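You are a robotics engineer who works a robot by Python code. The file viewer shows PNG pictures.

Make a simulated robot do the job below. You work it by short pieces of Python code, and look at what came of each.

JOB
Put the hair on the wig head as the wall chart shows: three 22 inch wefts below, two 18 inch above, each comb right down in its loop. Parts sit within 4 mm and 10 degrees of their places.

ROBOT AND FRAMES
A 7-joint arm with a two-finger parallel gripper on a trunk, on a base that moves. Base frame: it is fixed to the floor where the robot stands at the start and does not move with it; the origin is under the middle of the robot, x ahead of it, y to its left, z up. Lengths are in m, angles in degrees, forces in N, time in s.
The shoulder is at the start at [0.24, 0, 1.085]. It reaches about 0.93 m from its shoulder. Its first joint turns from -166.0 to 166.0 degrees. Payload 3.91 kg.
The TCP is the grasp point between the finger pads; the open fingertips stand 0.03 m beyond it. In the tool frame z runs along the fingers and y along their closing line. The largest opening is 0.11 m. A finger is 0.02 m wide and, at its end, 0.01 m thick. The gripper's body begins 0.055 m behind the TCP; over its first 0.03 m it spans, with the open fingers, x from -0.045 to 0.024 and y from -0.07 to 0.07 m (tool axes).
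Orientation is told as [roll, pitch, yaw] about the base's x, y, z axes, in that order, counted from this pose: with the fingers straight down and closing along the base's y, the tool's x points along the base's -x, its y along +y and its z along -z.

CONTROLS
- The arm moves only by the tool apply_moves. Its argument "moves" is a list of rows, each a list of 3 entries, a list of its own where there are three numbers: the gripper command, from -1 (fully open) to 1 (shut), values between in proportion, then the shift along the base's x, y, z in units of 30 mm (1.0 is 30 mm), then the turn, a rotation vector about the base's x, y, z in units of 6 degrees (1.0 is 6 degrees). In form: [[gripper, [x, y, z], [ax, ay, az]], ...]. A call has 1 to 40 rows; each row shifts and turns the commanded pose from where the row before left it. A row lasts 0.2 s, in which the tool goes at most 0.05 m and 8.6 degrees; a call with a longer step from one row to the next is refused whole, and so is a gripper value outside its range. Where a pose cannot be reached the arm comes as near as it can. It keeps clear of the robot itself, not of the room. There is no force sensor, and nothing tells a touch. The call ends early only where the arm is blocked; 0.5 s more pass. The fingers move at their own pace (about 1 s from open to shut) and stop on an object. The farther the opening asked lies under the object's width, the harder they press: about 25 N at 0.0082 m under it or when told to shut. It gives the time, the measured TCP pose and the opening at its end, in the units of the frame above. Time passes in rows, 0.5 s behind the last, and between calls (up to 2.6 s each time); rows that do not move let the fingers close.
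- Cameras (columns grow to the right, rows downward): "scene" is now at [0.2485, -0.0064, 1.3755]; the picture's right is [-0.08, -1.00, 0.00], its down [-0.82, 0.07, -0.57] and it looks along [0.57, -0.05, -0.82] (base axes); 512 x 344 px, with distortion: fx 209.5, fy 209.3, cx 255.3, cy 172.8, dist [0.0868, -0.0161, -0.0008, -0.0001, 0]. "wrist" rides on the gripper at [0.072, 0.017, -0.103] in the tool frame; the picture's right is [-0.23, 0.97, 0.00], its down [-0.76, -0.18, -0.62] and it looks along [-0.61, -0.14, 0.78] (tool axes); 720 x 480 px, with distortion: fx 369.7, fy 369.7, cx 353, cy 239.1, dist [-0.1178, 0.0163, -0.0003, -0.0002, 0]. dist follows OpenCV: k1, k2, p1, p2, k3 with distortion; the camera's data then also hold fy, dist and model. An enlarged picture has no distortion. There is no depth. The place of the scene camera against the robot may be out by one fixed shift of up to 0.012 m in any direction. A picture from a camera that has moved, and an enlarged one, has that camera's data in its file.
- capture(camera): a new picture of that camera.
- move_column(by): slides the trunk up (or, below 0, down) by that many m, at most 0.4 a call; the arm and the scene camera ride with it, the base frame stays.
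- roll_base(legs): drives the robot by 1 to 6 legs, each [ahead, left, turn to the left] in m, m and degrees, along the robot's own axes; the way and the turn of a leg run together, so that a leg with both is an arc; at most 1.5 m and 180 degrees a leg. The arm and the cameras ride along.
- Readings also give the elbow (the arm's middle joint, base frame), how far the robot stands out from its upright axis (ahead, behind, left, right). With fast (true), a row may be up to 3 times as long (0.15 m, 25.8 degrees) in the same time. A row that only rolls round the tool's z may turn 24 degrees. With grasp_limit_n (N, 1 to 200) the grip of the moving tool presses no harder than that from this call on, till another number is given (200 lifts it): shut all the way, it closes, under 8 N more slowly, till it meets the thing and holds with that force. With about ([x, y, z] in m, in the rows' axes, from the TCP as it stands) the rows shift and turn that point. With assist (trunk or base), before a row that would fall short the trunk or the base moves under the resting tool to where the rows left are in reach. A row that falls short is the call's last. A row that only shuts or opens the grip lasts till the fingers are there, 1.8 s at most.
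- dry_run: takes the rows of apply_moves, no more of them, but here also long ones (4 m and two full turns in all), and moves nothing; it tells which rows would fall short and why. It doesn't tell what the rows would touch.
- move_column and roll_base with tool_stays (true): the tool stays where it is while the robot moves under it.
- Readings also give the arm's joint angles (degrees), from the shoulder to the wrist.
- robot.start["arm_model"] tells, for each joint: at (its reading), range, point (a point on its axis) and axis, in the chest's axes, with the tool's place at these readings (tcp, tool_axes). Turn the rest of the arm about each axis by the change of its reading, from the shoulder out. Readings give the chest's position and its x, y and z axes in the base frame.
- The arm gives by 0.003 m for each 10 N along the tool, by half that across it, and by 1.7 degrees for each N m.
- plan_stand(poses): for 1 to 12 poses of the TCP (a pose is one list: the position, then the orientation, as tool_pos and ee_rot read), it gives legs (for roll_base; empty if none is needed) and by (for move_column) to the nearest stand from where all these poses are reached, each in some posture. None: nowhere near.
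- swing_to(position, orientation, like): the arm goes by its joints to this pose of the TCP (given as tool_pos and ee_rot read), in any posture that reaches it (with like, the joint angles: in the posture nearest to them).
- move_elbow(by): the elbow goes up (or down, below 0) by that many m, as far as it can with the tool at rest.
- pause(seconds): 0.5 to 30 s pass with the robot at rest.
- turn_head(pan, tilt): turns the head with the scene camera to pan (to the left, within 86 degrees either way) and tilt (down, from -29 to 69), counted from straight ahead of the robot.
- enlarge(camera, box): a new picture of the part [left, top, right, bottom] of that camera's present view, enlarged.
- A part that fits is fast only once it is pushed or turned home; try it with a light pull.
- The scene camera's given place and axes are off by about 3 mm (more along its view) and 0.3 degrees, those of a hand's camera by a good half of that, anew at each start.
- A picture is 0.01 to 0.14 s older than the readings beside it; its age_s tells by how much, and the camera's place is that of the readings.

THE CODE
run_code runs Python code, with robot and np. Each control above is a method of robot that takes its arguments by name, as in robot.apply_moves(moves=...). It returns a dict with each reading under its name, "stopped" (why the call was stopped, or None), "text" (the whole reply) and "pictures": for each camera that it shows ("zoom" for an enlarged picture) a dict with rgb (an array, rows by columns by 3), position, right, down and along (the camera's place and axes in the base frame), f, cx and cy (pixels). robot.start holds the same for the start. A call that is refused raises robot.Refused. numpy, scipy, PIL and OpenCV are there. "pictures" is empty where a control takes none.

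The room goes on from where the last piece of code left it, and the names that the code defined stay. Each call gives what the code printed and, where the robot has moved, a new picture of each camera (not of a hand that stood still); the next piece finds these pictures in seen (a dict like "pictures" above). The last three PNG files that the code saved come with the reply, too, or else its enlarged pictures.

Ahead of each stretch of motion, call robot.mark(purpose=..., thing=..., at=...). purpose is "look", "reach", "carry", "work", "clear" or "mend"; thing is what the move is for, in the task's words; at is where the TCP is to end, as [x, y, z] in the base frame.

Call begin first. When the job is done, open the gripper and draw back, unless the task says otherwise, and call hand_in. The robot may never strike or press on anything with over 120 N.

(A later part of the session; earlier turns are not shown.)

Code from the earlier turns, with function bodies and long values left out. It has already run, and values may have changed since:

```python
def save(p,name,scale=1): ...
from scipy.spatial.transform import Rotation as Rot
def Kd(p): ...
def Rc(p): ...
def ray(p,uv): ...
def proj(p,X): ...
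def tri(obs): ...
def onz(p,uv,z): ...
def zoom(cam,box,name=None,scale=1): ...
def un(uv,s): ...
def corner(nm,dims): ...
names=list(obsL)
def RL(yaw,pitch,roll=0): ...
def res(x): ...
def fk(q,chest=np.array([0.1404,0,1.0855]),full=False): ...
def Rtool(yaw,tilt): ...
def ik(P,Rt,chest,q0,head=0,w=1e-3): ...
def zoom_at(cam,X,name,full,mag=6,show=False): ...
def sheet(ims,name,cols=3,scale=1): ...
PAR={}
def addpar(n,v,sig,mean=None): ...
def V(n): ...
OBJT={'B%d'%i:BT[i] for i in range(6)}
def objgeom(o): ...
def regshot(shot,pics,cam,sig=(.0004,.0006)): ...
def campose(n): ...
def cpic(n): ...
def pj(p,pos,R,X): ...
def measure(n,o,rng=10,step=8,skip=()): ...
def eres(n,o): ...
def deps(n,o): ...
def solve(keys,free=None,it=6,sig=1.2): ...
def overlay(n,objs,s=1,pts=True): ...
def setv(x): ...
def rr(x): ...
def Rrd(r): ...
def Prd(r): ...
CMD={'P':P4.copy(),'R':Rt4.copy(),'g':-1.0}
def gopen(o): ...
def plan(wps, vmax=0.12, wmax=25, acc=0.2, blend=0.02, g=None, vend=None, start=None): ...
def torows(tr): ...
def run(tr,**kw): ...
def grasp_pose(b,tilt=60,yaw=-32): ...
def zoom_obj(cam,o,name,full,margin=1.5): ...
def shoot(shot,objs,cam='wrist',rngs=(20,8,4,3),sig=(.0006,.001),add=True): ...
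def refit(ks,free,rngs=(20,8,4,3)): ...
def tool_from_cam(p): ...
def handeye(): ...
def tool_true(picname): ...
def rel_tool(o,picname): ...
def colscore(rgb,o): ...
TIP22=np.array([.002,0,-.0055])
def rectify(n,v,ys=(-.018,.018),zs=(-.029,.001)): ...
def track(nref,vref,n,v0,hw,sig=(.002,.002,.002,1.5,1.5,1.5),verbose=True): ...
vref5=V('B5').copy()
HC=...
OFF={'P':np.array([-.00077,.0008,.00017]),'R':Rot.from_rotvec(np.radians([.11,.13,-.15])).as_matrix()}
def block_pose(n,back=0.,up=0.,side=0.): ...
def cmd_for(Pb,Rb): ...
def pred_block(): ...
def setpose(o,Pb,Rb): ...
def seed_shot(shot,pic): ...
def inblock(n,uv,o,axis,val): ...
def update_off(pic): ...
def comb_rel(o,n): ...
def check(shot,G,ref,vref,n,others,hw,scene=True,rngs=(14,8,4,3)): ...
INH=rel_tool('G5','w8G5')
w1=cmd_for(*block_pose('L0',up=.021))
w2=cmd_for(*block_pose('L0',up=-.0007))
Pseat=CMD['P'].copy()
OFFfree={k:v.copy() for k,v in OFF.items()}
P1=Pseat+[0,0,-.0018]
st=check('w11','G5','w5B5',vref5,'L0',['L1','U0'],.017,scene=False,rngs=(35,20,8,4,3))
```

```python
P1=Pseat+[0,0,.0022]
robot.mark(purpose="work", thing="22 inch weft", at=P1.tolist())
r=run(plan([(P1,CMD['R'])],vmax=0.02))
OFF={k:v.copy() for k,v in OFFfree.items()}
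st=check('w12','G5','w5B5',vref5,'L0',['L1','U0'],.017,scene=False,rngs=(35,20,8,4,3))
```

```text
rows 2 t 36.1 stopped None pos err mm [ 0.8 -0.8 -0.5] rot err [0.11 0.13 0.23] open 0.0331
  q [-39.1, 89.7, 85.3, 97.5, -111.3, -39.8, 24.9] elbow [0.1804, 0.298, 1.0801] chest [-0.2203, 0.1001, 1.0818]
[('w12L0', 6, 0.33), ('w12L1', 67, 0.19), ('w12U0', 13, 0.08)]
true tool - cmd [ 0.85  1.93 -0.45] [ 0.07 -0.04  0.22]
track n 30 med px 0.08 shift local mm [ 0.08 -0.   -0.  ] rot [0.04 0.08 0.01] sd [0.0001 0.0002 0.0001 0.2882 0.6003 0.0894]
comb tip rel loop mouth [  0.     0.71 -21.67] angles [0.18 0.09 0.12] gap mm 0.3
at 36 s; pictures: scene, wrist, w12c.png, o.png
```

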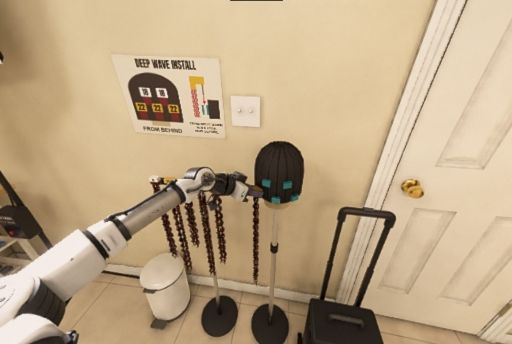

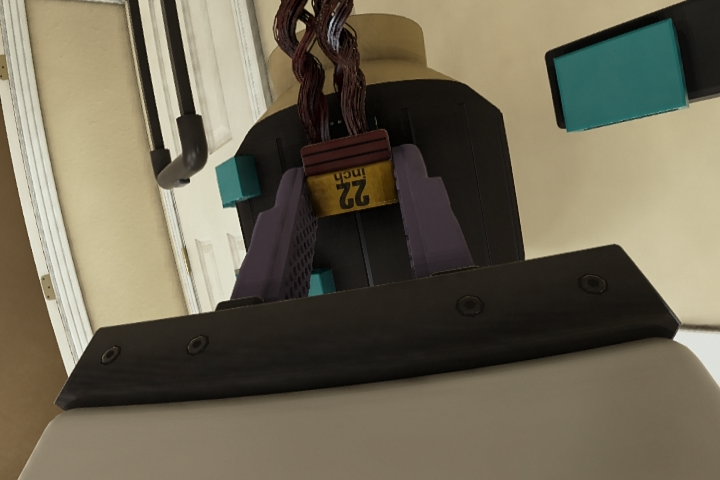

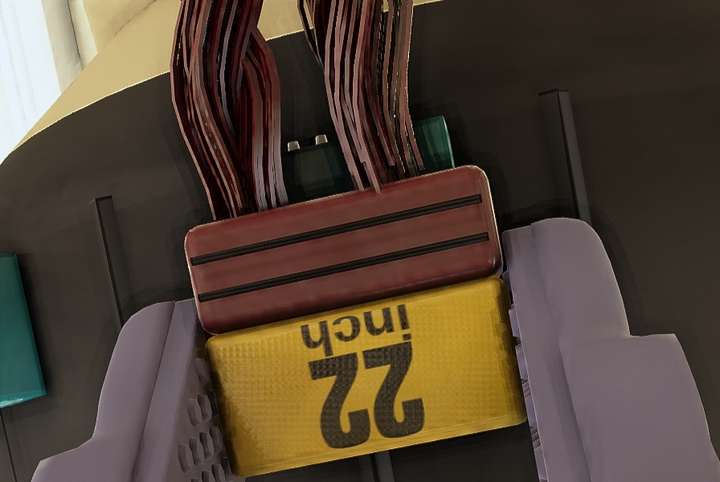

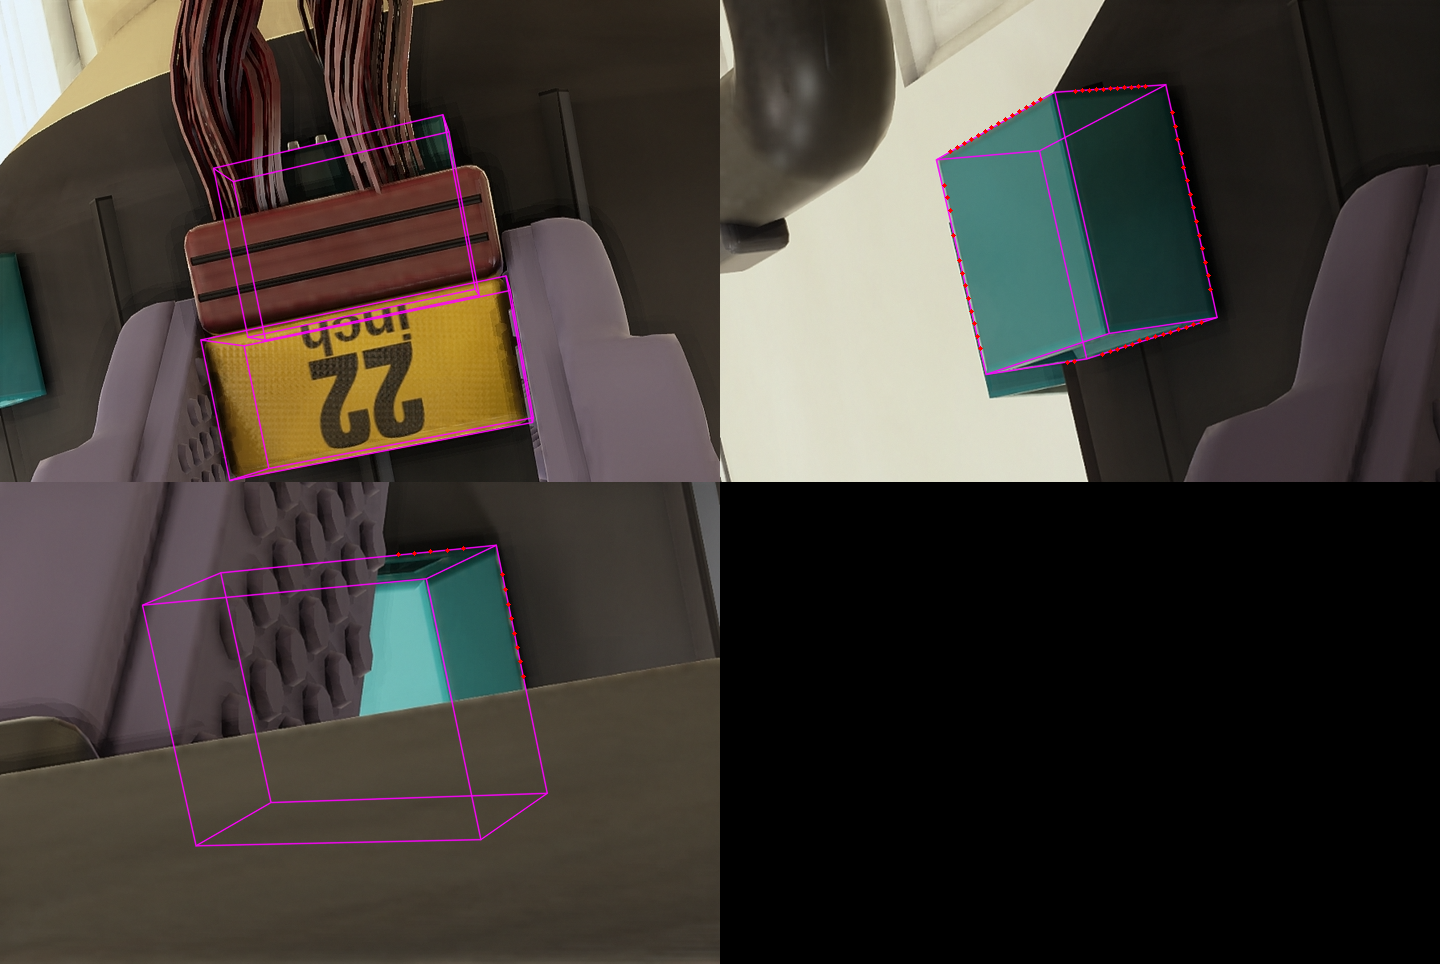

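```python
P1=Pseat+[0,0,.0037]
robot.mark(purpose="work", thing="22 inch weft", at=P1.tolist())
r=run(plan([(P1,CMD['R'])],vmax=0.02))
st=check('w13','G5','w5B5',vref5,'L0',['L1','U0'],.017,scene=False,rngs=(35,20,8,4,3))
```

```text
rows 2 t 36.8 stopped None pos err mm [0.2 0.8 0. ] rot err [0.11 0.13 0.13] open 0.0331
  q [-39.1, 89.8, 85.0, 97.5, -111.5, -40.0, 24.9] elbow [0.1821, 0.3013, 1.0835] chest [-0.2203, 0.1, 1.0819]
[('w13L0', 8, 0.3), ('w13L1', 64, 0.19), ('w13U0', 16, 0.11)]
true tool - cmd [0.47 1.88 1.11] [ 0.   -0.05  0.18]
track n 30 med px 0.08 shift local mm [ 0.   -0.01 -0.01] rot [0.07 0.09 0.02] sd [0.0001 0.0002 0.0001 0.2883 0.6001 0.0897]
comb tip rel loop mouth [ -0.09   0.31 -18.58] angles [0.16 0.03 0.13] gap mm 3.38
at 37 s; pictures: scene, wrist, w13c.png, o.png
```

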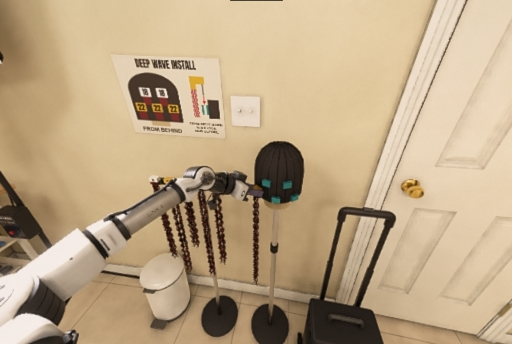

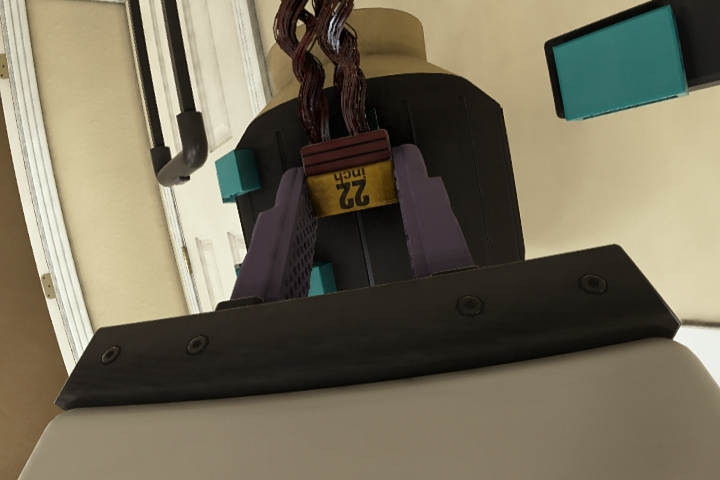

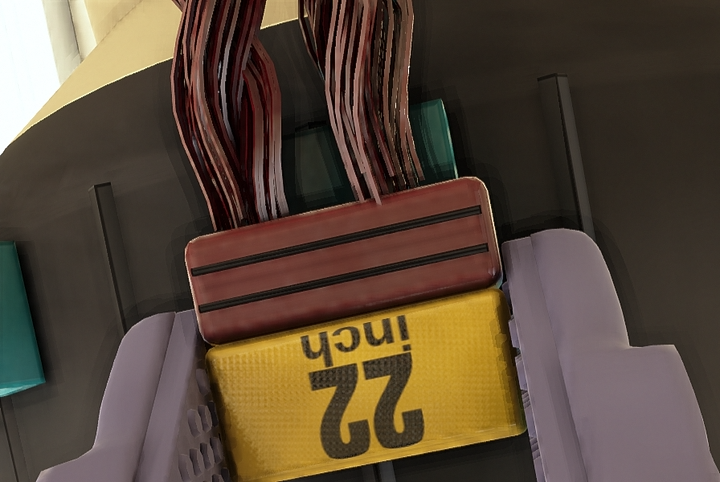

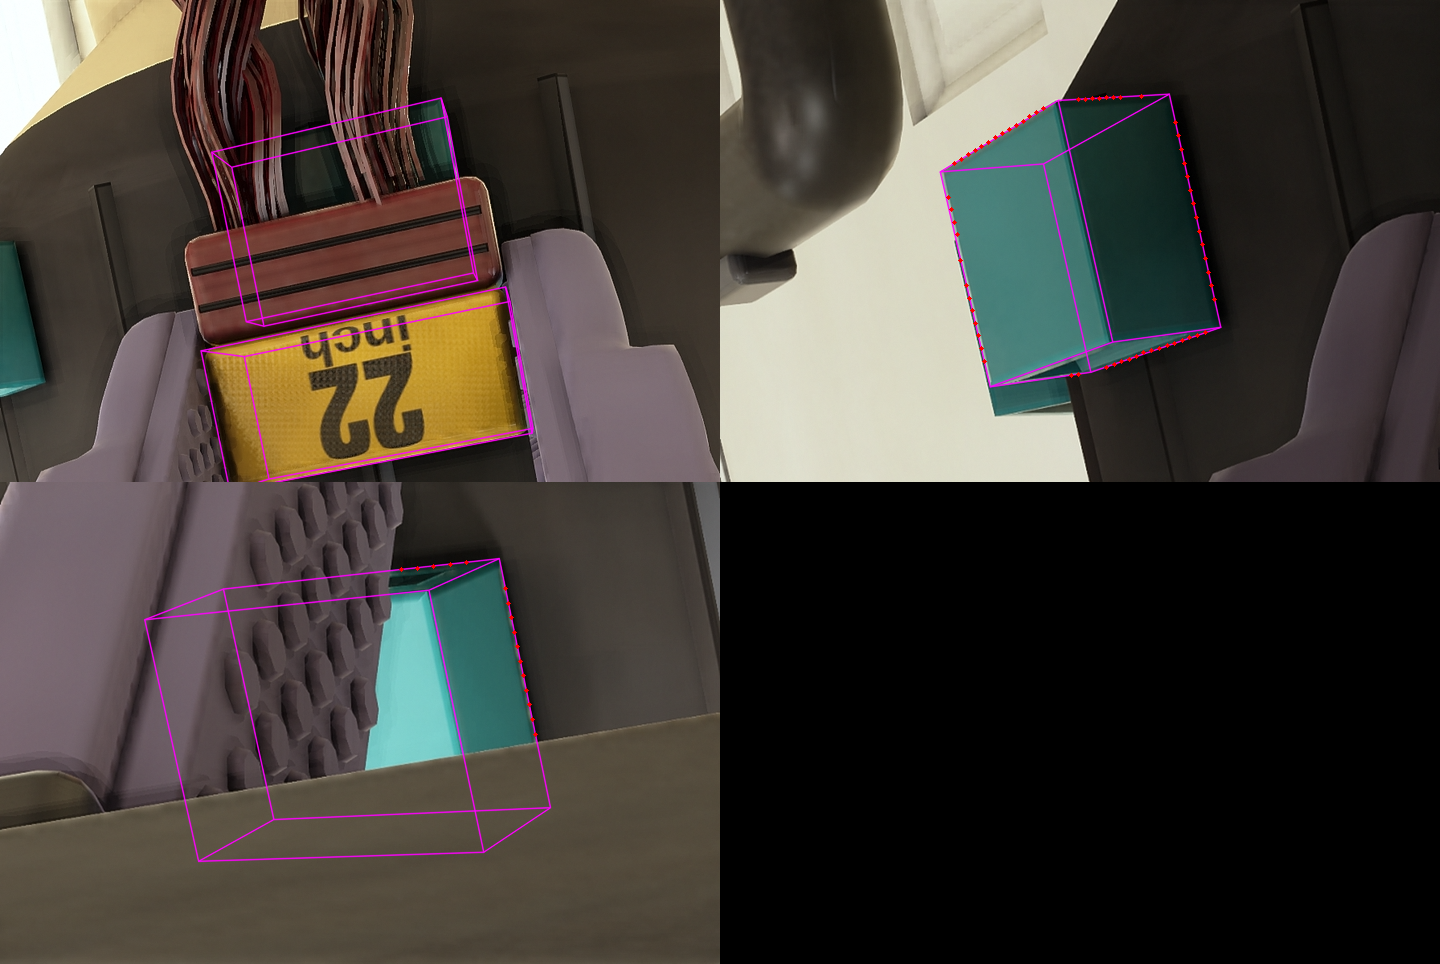

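```python
def boxpts(lo,hi,st=0.004):
    g=[np.linspace(a,b,max(2,int((b-a)/st)+1)) for a,b in zip(lo,hi)];P=np.stack(np.meshgrid(*g),-1).reshape(-1,3)
    return P[np.any((P<=np.array(lo)+1e-9)|(P>=np.array(hi)-1e-9),1)]
BODY=np.r_[boxpts([-.045,-.07,-.085],[.024,.07,-.055],.008),boxpts([-.075,-.07,-.13],[.1,.07,-.085],.012)]
def handpts(o):
    f=np.r_[boxpts([-.01,0,0.],[.01,.01,.03],.003),boxpts([-.011,0,-.055],[.011,.017,0.005],.005)]+[0,o/2,0]
    return np.r_[f,f*[1,-1,1]]
PLACE={'B%d'%i:V('B%d'%i).copy() for i in range(6)}
def obstacles(skip=()):
    ob={}
    for n in names: ob[n]=objgeom(n)[:3]
    for b,v in PLACE.items():
        if b in skip: continue
        Ro=RL(*v[3:]);w=V('Bw'+OBJT[b])[0]/2
        ob[b]=(v[:3]+Ro@[0,0,-.008],Ro,np.array([.0105,w,.008]));ob[b+'hair']=(v[:3]+Ro@[-.007,0,-.3],Ro,np.array([.007,w,.275]))
    ob['rail']=((V('B0')[:3]+V('B5')[:3])/2+RL(-32,0)@[.014,0,-.026],RL(-32,0),np.array([.011,.168,.012]))
    return ob
def clearance(tr,skip=(),opening=None,held=False):
    ob=obstacles(skip);best={}
    for P,R,g in tr:
        o=opening or (1-g)*.055;X=np.r_[handpts(o),BODY]
        if held: X=np.r_[X,INH[0]+np.r_[boxpts([-.0105,-.017,-.016],[.0105,.017,0]),boxpts([.006,-.01,-.038],[.008,.01,-.016],.002),boxpts([-.0105,-.017,-.028],[-.002,.017,-.016])]@INH[1].T]
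        X=P+OFF['P']+X@(OFF['R']@R).T
        for k,(c,Ro,hs) in ob.items():
            d=np.abs((X-c)@Ro)-hs;dd=(np.linalg.norm(np.maximum(d,0),axis=1)+np.minimum(d.max(1),0)).min();best[k]=min(best.get(k,9),dd)
        best['head']=min(best.get('head',9),(np.linalg.norm(X[:,:2]-HC,axis=1)-.088).min())
    print('clearance mm',{k:round(float(v)*1000,1) for k,v in sorted(best.items(),key=lambda kv:kv[1])[:7]})
OFF_RACK={'P':np.array([-.00077,.0008,.00017]),'R':Rot.from_rotvec(np.radians([.11,.13,-.15])).as_matrix()}
def grasp_cmd(b,tip,tilt=60):
    c=objgeom(b)[0];Rt=Rtool(-32,tilt);P=c+RL(-32,0)@(np.array(tip)+[0,-.0005,0])-0.03*Rt[:,2]
    return P-OFF_RACK['P'],OFF_RACK['R'].T@Rt
P1=Pseat+[0,0,-.0003]
robot.mark(purpose="work", thing="22 inch weft", at=P1.tolist())
r=run(plan([(P1,CMD['R'])],vmax=0.02))
Pb,Rb=block_pose('L0');PLACE['B5']=np.r_[Pb,-74,0,0]
go=gopen(.047)
robot.mark(purpose="clear", thing="22 inch weft", at=P1.tolist())
r=run([(CMD['P'],CMD['R'],go)])
Pg,Rg=grasp_cmd('B3',TIP22)
tr=plan([(CMD['P']-.065*CMD['R'][:,2],CMD['R']),(Pg-.065*Rg[:,2],Rg),(Pg,Rg)],vmax=0.11,wmax=35,blend=.035)
clearance(tr);print(robot.dry_run(moves=torows(tr))['text'],len(tr))
```

```text
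rows 2 t 37.4 stopped None pos err mm [-0.4  0.9  0.4] rot err [-0.05 -0.03  0.19] open 0.0331
  q [-39.1, 89.3, 85.2, 97.6, -111.1, -39.8, 25.1] elbow [0.1818, 0.2997, 1.079] chest [-0.2205, 0.1001, 1.082]
rows 1 t 38.2 stopped None pos err mm [0.3 1.2 0.8] rot err [-0.05 -0.03  0.19] open 0.0471
  q [-39.2, 89.2, 85.2, 97.7, -111.0, -39.7, 25.1] elbow [0.1804, 0.2985, 1.0803] chest [-0.2204, 0.1001, 1.0819]
clearance mm {'rail': 1.4, 'B3': 5.4, 'B5': 6.3, 'B3hair': 6.8, 'B5hair': 7.1, 'head': 7.5, 'B4': 7.9}
every row is in reach 23
at 38 s; pictures: scene, wrist
```

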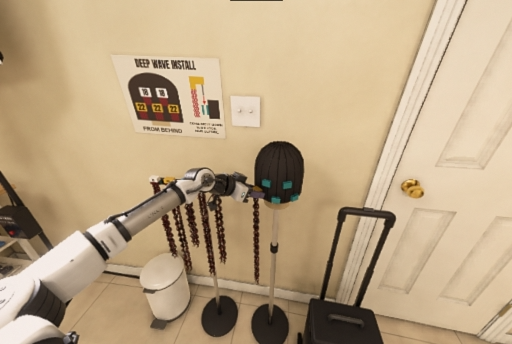

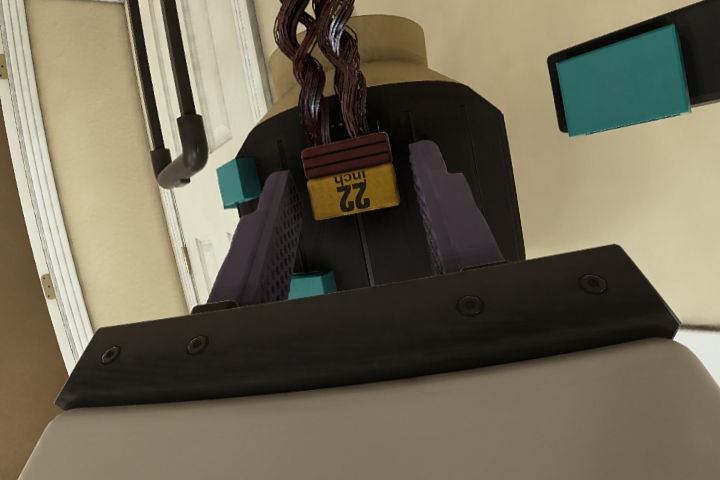

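```python
st=check('w14','G5','w5B5',vref5,'L0',['L1','U0'],.017,scene=False,rngs=(35,20,8,4,3))
PLACE['B5']=V('G5').copy()
robot.mark(purpose="reach", thing="22 inch weft", at=Pg.tolist())
r=run(tr)
def at_rack(shot,b,others):
    OFF.update({k:v.copy() for k,v in OFF_RACK.items()})
    ks=shoot(shot,[b]+others,sig=(.001,.002));seed_shot(shot,shot+b)
    sp=PAR['shot_'+shot];sp[1][:]=sp[0];sp[2][:]=[.001]*3+[.0015]*3
    refit(ks,['shot_'+shot],rngs=(35,20,8,4,3));update_off(shot+b)
    Pt,Rt=tool_true(shot+b);e=RL(-32,0).T@(Pt+Rt@[0,.0005,.03]-objgeom(b)[0]);print('tip rel block centre',e*1000)
    sheet([overlay(k[0],[k[1]]) for k in ks],'o.png',2)
    return ks,e
ks,e=at_rack('w15','B3',['B2','B4','B1','H5','L0'])
```

```text
[('w14L0', 7, 0.27), ('w14L1', 66, 0.14), ('w14U0', 20, 0.24)]
true tool - cmd [0.4  1.89 1.01] [-0.03 -0.1   0.23]
track n 30 med px 0.07 shift local mm [ 0.   -0.04  0.94] rot [ 0.06 -0.06 -0.01] sd [0.0001 0.0002 0.0001 0.2886 0.6014 0.0898]
comb tip rel loop mouth [  0.02   0.25 -21.68] angles [ 0.19 -0.17  0.13] gap mm 0.25
rows 23 t 44.5 stopped None pos err mm [ 0.2 -0.9  0.6] rot err [-0.09 -0.1   0.16] open 0.0471
  q [-49.6, 103.6, 97.7, 99.7, -67.3, -25.3, -40.7] elbow [0.1355, 0.3463, 1.1639] chest [-0.22, 0.0995, 1.0835]
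[('w15B3', 49, 0.56), ('w15B2', 42, 0.54), ('w15B4', 26, 0.28), ('w15B1', 73, 0.39), ('w15H5', 53, 0.83)]
true tool - cmd [-0.35  0.17  1.16] [-0.03  0.03  0.03]
tip rel block centre [ 2.7291 -0.2477 -4.4333]
at 45 s; pictures: scene, wrist, w14c.png, o.png
```

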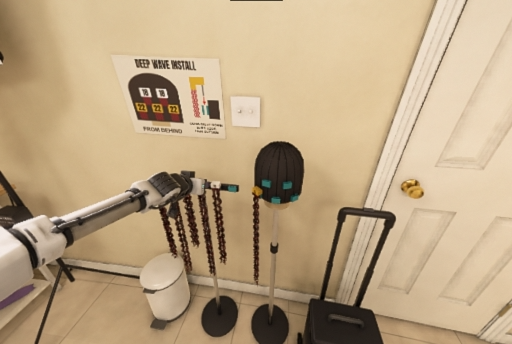

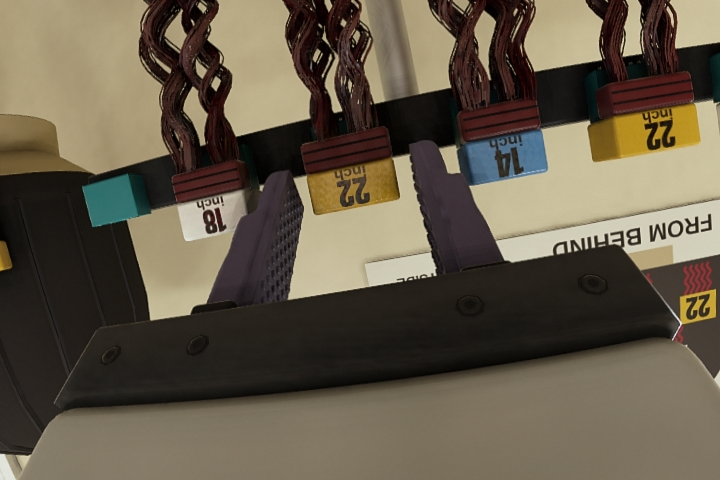

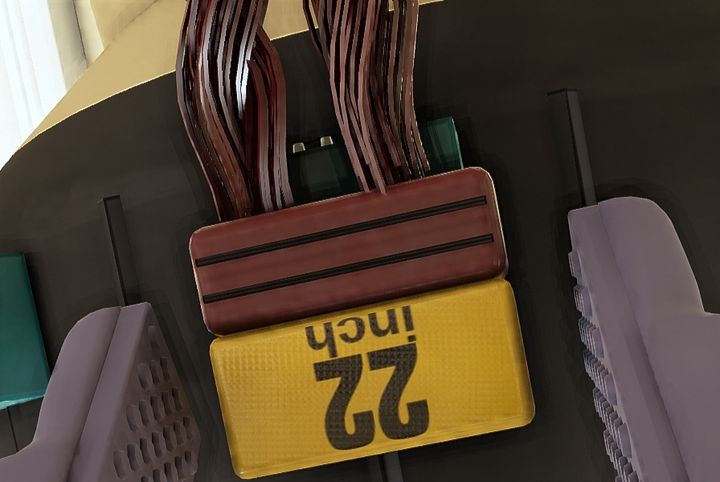

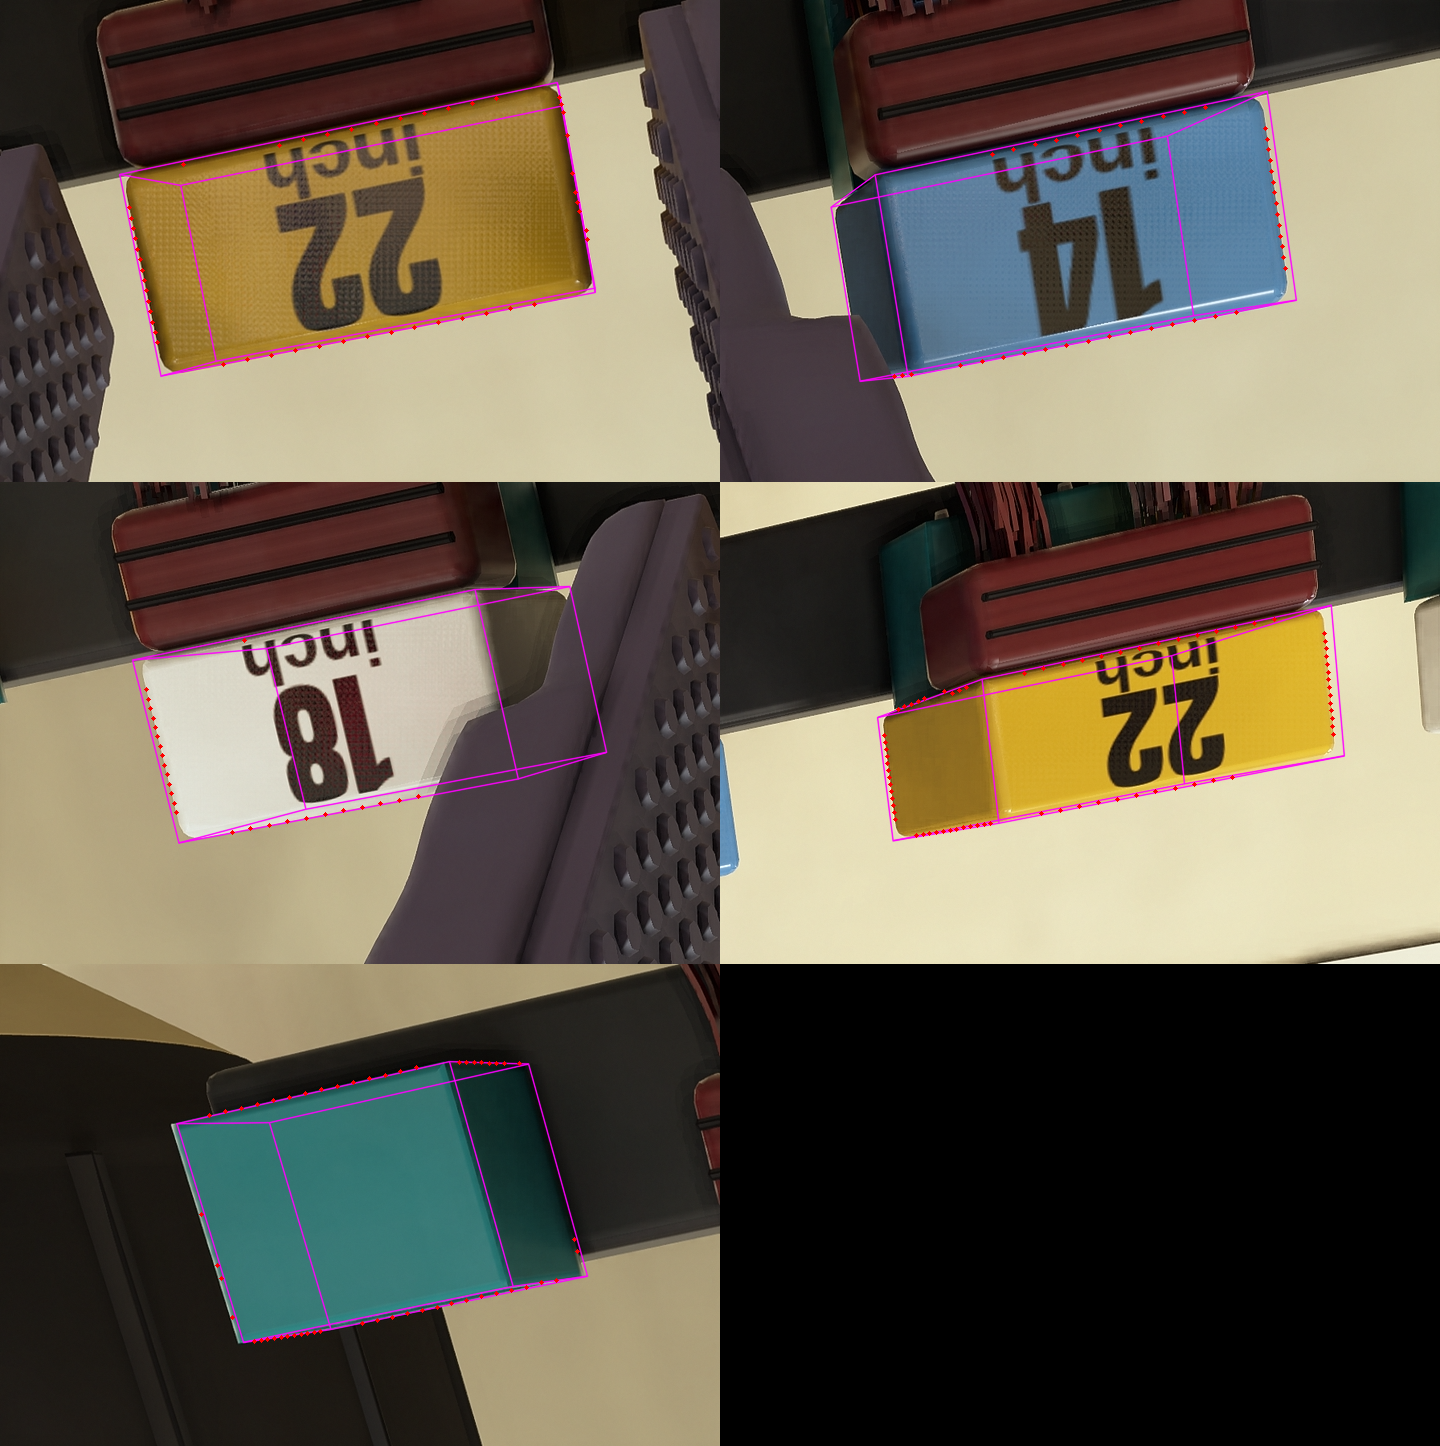

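```python
def pick(shot,b,G,e,tip,hw,others):
    global INH
    vref=V(b).copy();d=RL(-32,0)@(np.array(tip)-e);P=CMD['P']+d
    robot.mark(purpose="reach", thing=OBJT[b]+" inch weft", at=P.tolist())
    r=run([(P,CMD['R'],CMD['g']),(P,CMD['R'],1.0)])
    OBJT[G]=OBJT[b];addpar(G,vref,[.002]*3+[1,1,1])
    ks=shoot(shot,[b]+others,sig=(.001,.002));seed_shot(shot,shot+b)
    sp=PAR['shot_'+shot];sp[1][:]=sp[0];sp[2][:]=[.0007]*3+[.0015]*3
    refit([k for k in ks if k[1]!=b],['shot_'+shot],rngs=(25,14,8,4,3));update_off(shot+b)
    return vref,r
vref3,r=pick('w16','B3','G3',e,TIP22,.017,['B2','B4','B1'])
def after_pick(shot,ref,b,G,vref,hw):
    global INH
    V(G)[:]=track(ref,vref,shot+b,vref.copy(),hw,sig=(.002,.002,.002,.4,.7,1));INH=rel_tool(G,shot+b)
    Pt,Rt=tool_true(shot+b);print('tip rel block centre',RL(*V(G)[3:]).T@(Pt+0.03*Rt[:,2]-objgeom(G)[0])*1000,'in hand',INH[0]);PLACE.pop(b,None)
after_pick('w16','w15B3','B3','G3',vref3,.017)
Pa=CMD['P']+[0,0,.032];Ra=CMD['R'];Pb_=Pa+RL(-32,0)@[-.05,0,0]
OFF['P']=np.array([-.0002,.001,.0006])
w3=cmd_for(*block_pose('L1',back=.055,up=.028,side=.02));w4=cmd_for(*block_pose('L1',back=.009,up=.0255))
tr=plan([(Pa,Ra),(Pb_,Ra),w3,w4],vmax=0.10,blend=[.007,.035,.035])
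clearance(tr[8:],opening=.033,held=True);print(robot.dry_run(moves=torows(tr))['text'],len(tr))
```

```text
rows 2 t 45.8 stopped None pos err mm [-1.3 -1.   0.6] rot err [-0.19 -0.16  0.08] open 0.0335
  q [-49.8, 103.3, 97.6, 99.9, -66.7, -25.4, -41.0] elbow [0.1357, 0.3468, 1.1606] chest [-0.2199, 0.0994, 1.0835]
[('w16B2', 57, 0.26), ('w16B4', 28, 0.29), ('w16B1', 73, 0.41)]
true tool - cmd [-0.53 -0.35  0.82] [-0.06 -0.    0.  ]
track n 27 med px 0.06 shift local mm [-0.66 -0.61  0.01] rot [0.   0.05 0.16] sd [0.0002 0.0002 0.0001 0.3748 0.6053 0.0886]
tip rel block centre [ 2.5682 -0.4969 -5.9129] in hand [-0.0103  0.0004  0.0205]
clearance mm {'L1': 4.4, 'U1': 5.7, 'U0': 5.7, 'head': 10.5, 'B4': 33.2, 'rail': 33.6, 'B5': 36.7}
every row is in reach 30
at 46 s; pictures: scene, wrist, 147_zoom.png, 148_zoom.png, 149_zoom.png
```

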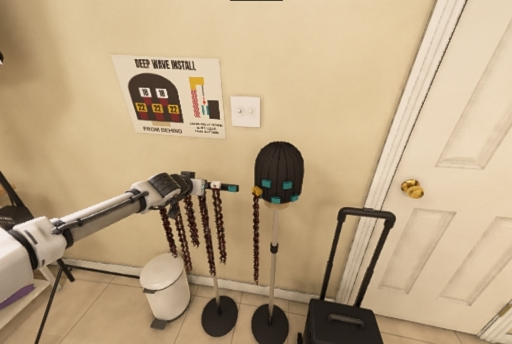

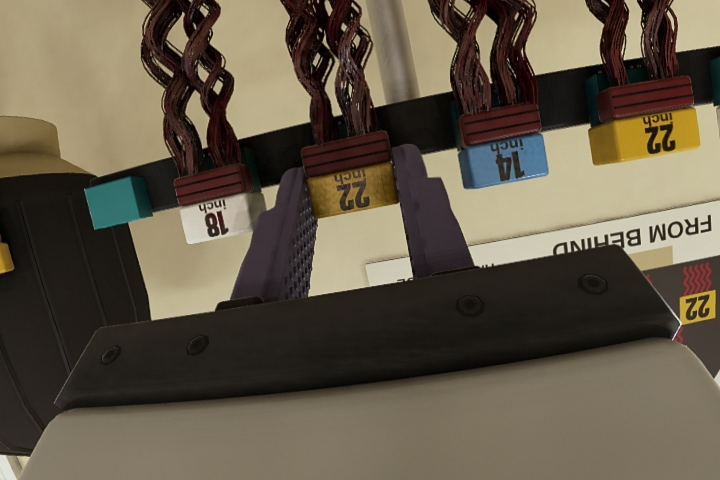

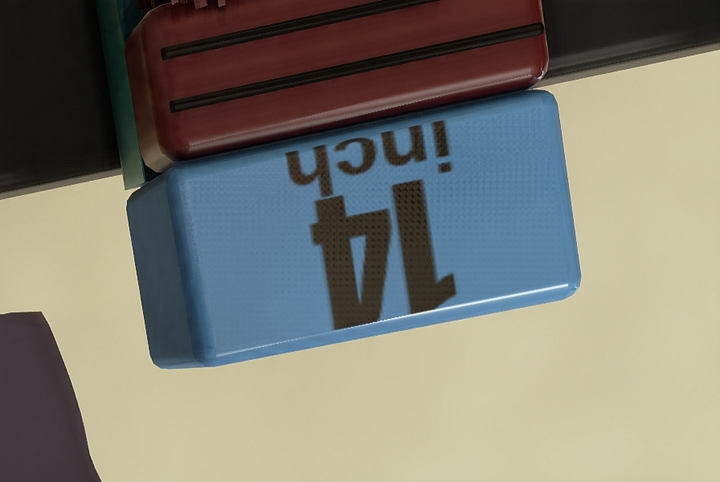

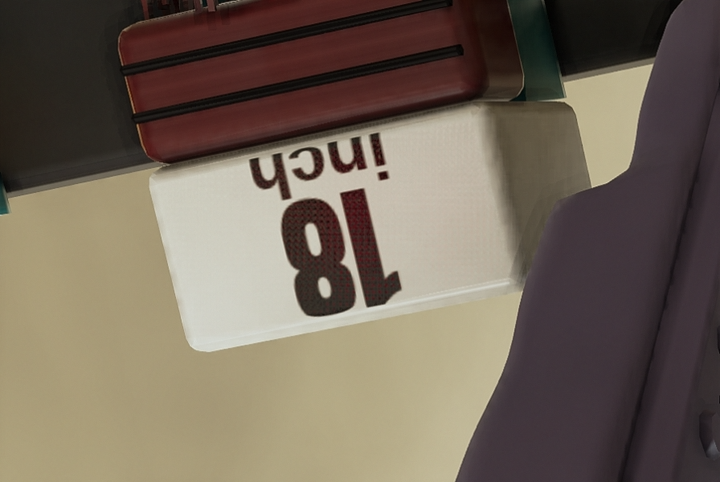

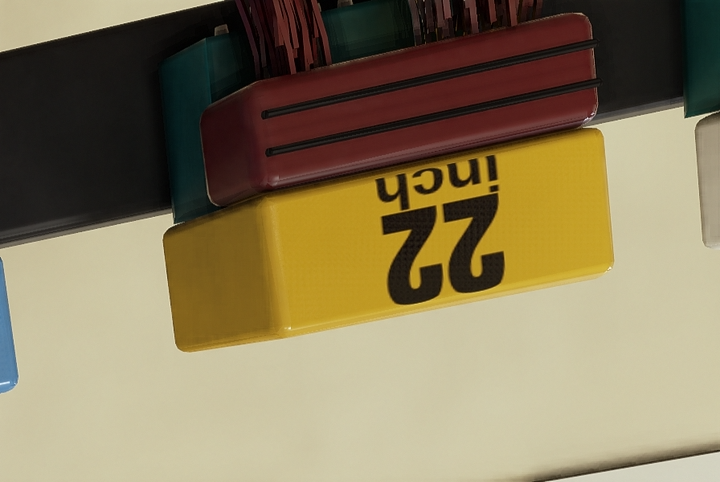

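```python
v=track('w5B5',vref5,'w16B3',V('G3').copy(),.017,sig=(.002,.002,.002,.4,.7,1))
robot.mark(purpose="carry", thing="22 inch weft", at=w4[0].tolist())
r=run(tr)
st=check('w17','G3','w5B5',vref5,'L1',['L2','U0','U1','L0'],.017,rngs=(35,20,8,4,3))
```

```text
track n 30 med px 0.1 shift local mm [0.03 0.05 0.07] rot [-0.04  0.04  0.05] sd [0.0002 0.0002 0.0001 0.375  0.6053 0.0885]
rows 30 t 52.1 stopped None pos err mm [ 0.7 -0.7  0.5] rot err [ 0.06 -0.31 -0.16] open 0.0335
  q [-31.0, 104.4, 89.1, 123.1, -45.4, -60.2, -79.1] elbow [0.1989, 0.2466, 1.1728] chest [-0.22, 0.0995, 1.0838]
[('w17L1', 24, 1.28), ('w17L2', 80, 0.31), ('w17U0', 26, 0.32), ('w17U1', 24, 0.23), ('w17L0', 26, 0.21)]
true tool - cmd [0.53 0.79 1.42] [ 0.11 -0.26 -0.08]
track n 30 med px 0.09 shift local mm [-0.09  0.05  0.03] rot [0.03 0.07 0.05] sd [0.0002 0.0002 0.0001 0.289  0.6038 0.0885]
comb tip rel loop mouth [-8.31  0.44  4.46] angles [-0.05 -0.06  0.32] gap mm 26.4
[('sw17', 0, None), ('sw17', 8, 0.11), ('sw17', 0, None), ('sw17', 15, 0.16), ('sw17', 9, 0.2)]
at 53 s; pictures: scene, wrist, w17c.png, o.png
```

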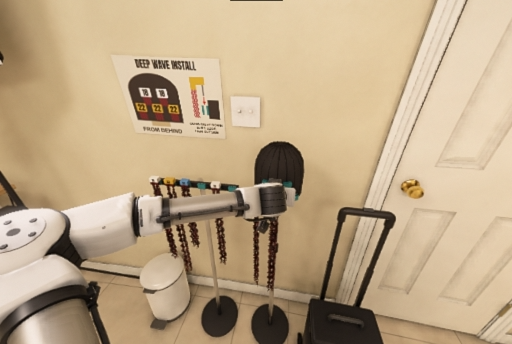

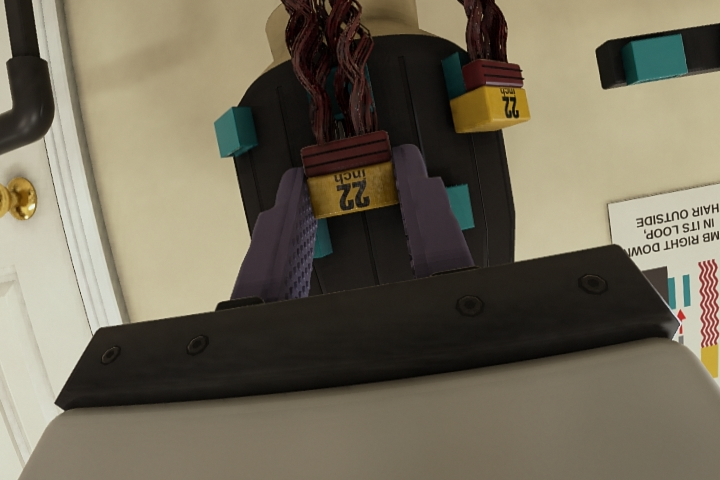

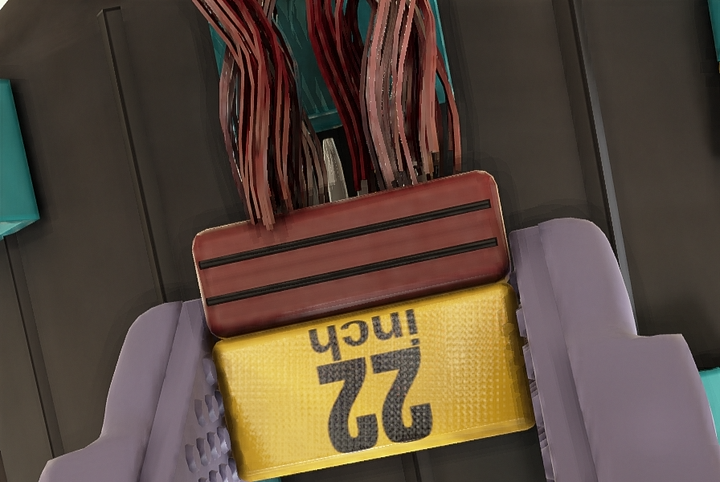

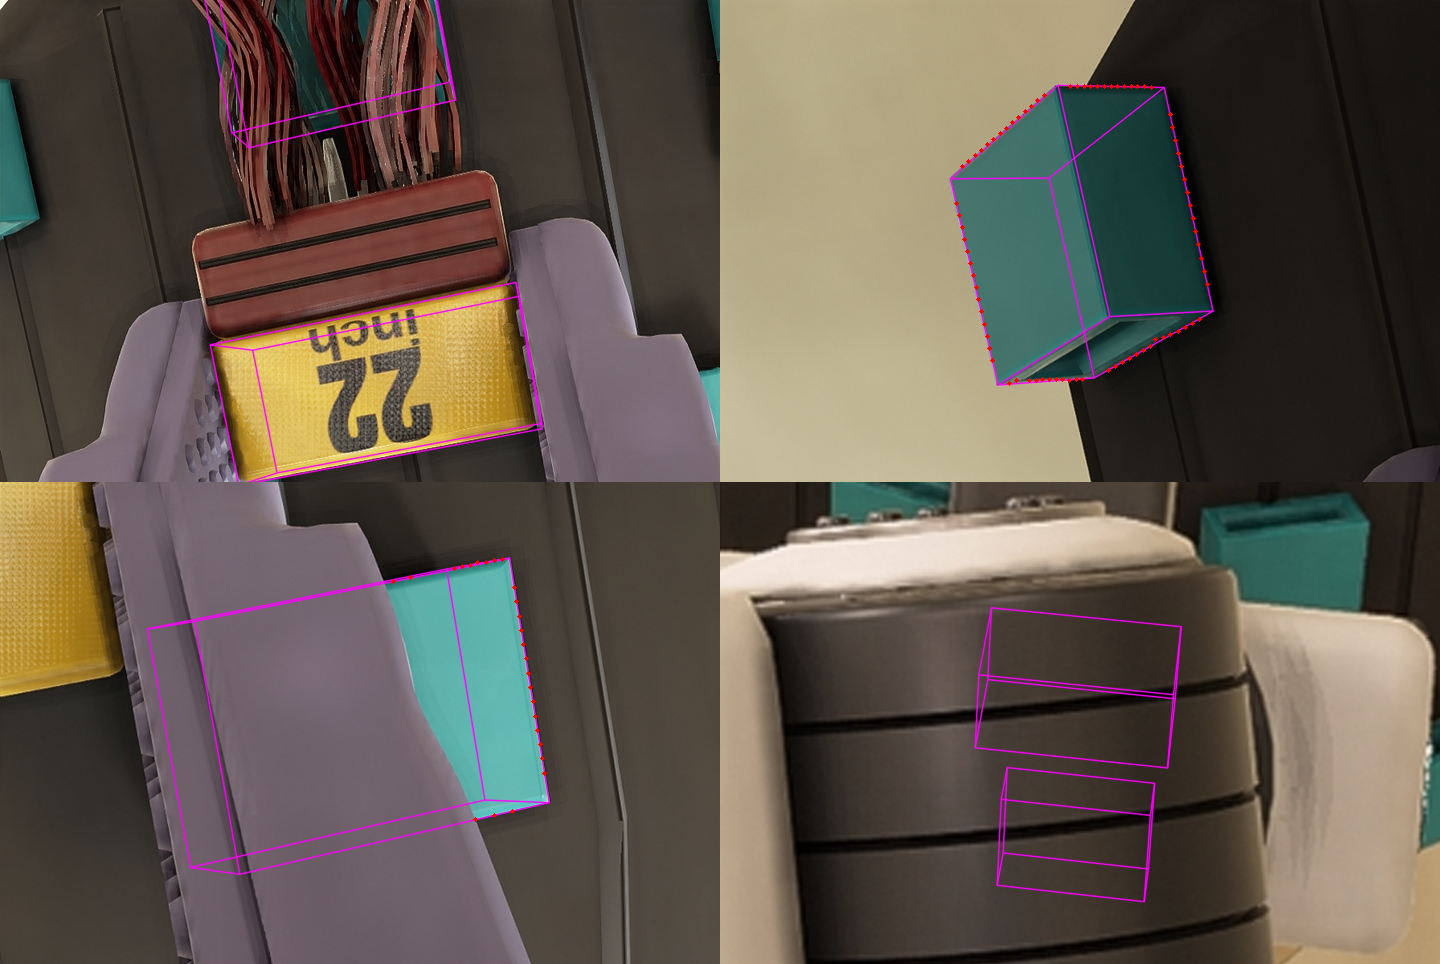

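```python
def insert(s1,s2,G,ref,vref,n,others,hw,prev):
    global INH
    thing=OBJT[G]+" inch weft";INH=rel_tool(G,prev+G)
    w=cmd_for(*block_pose(n,back=0,up=.0245))
    robot.mark(purpose="carry", thing=thing, at=w[0].tolist())
    r=run(plan([w],vmax=0.03))
    check(s1,G,ref,vref,n,others,hw,scene=False,rngs=(25,14,8,4,3))
    c=comb_rel(G,n)
    if abs(c[0])>1.2 or abs(c[1])>1.2 or c[2]<0.8: print('NOT ALIGNED');return False
    INH=rel_tool(G,s1+G)
    w1=cmd_for(*block_pose(n,up=.021));w2=cmd_for(*block_pose(n,up=-.001))
    robot.mark(purpose="work", thing=thing, at=w2[0].tolist())
    r=run(plan([w1,w2],vmax=0.028))
    OFF['P']=OFF['P']+[0,0,.001]
    check(s2,G,ref,vref,n,others,hw,scene=False,rngs=(35,20,8,4,3))
    return True
insert('w18','w19','G3','w5B5',vref5,'L1',['L2','U0','U1','L0'],.017,'w17')
```

```text
rows 3 t 53.7 stopped None pos err mm [ 0.5 -0.9 -0.6] rot err [ 0.02  0.11 -0.24] open 0.0335
  q [-30.0, 103.9, 89.3, 121.3, -46.0, -59.6, -78.4] elbow [0.2018, 0.242, 1.169] chest [-0.22, 0.0994, 1.0838]
[('w18L1', 27, 0.11), ('w18L2', 79, 0.41), ('w18U0', 25, 0.52), ('w18U1', 24, 0.42), ('w18L0', 23, 0.28)]
true tool - cmd [0.19 0.19 1.15] [-0.05 -0.01 -0.18]
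track n 30 med px 0.08 shift local mm [-0.09  0.04  0.01] rot [ 0.01  0.02 -0.01] sd [0.0002 0.0002 0.0001 0.2889 0.6039 0.0885]
comb tip rel loop mouth [-0.17 -0.88  2.21] angles [-0.1   0.15 -0.27] gap mm 24.18
rows 8 t 55.5 stopped None pos err mm [ 0.4 -0.6  1.4] rot err [-0.02 -0.04 -0.03] open 0.0335
  q [-29.5, 101.2, 92.4, 122.0, -40.6, -60.0, -80.4] elbow [0.2059, 0.2411, 1.158] chest [-0.2195, 0.1001, 1.0863]
[('w19L1', 7, 0.42), ('w19L2', 78, 0.37), ('w19U0', 15, 0.24), ('w19U1', 13, 0.28), ('w19L0', 29, 0.16)]
true tool - cmd [0.04 0.36 2.41] [-0.01 -0.14 -0.03]
track n 30 med px 0.07 shift local mm [ 0.07 -0.01 -0.03] rot [ 0.    0.06 -0.01] sd [0.0002 0.0002 0.0001 0.2886 0.6021 0.0876]
comb tip rel loop mouth [ -0.12   0.2  -21.69] angles [ 0.16 -0.03  0.09] gap mm 0.27
at 56 s; pictures: scene, wrist, w18c.png, w19c.png, o.png
```

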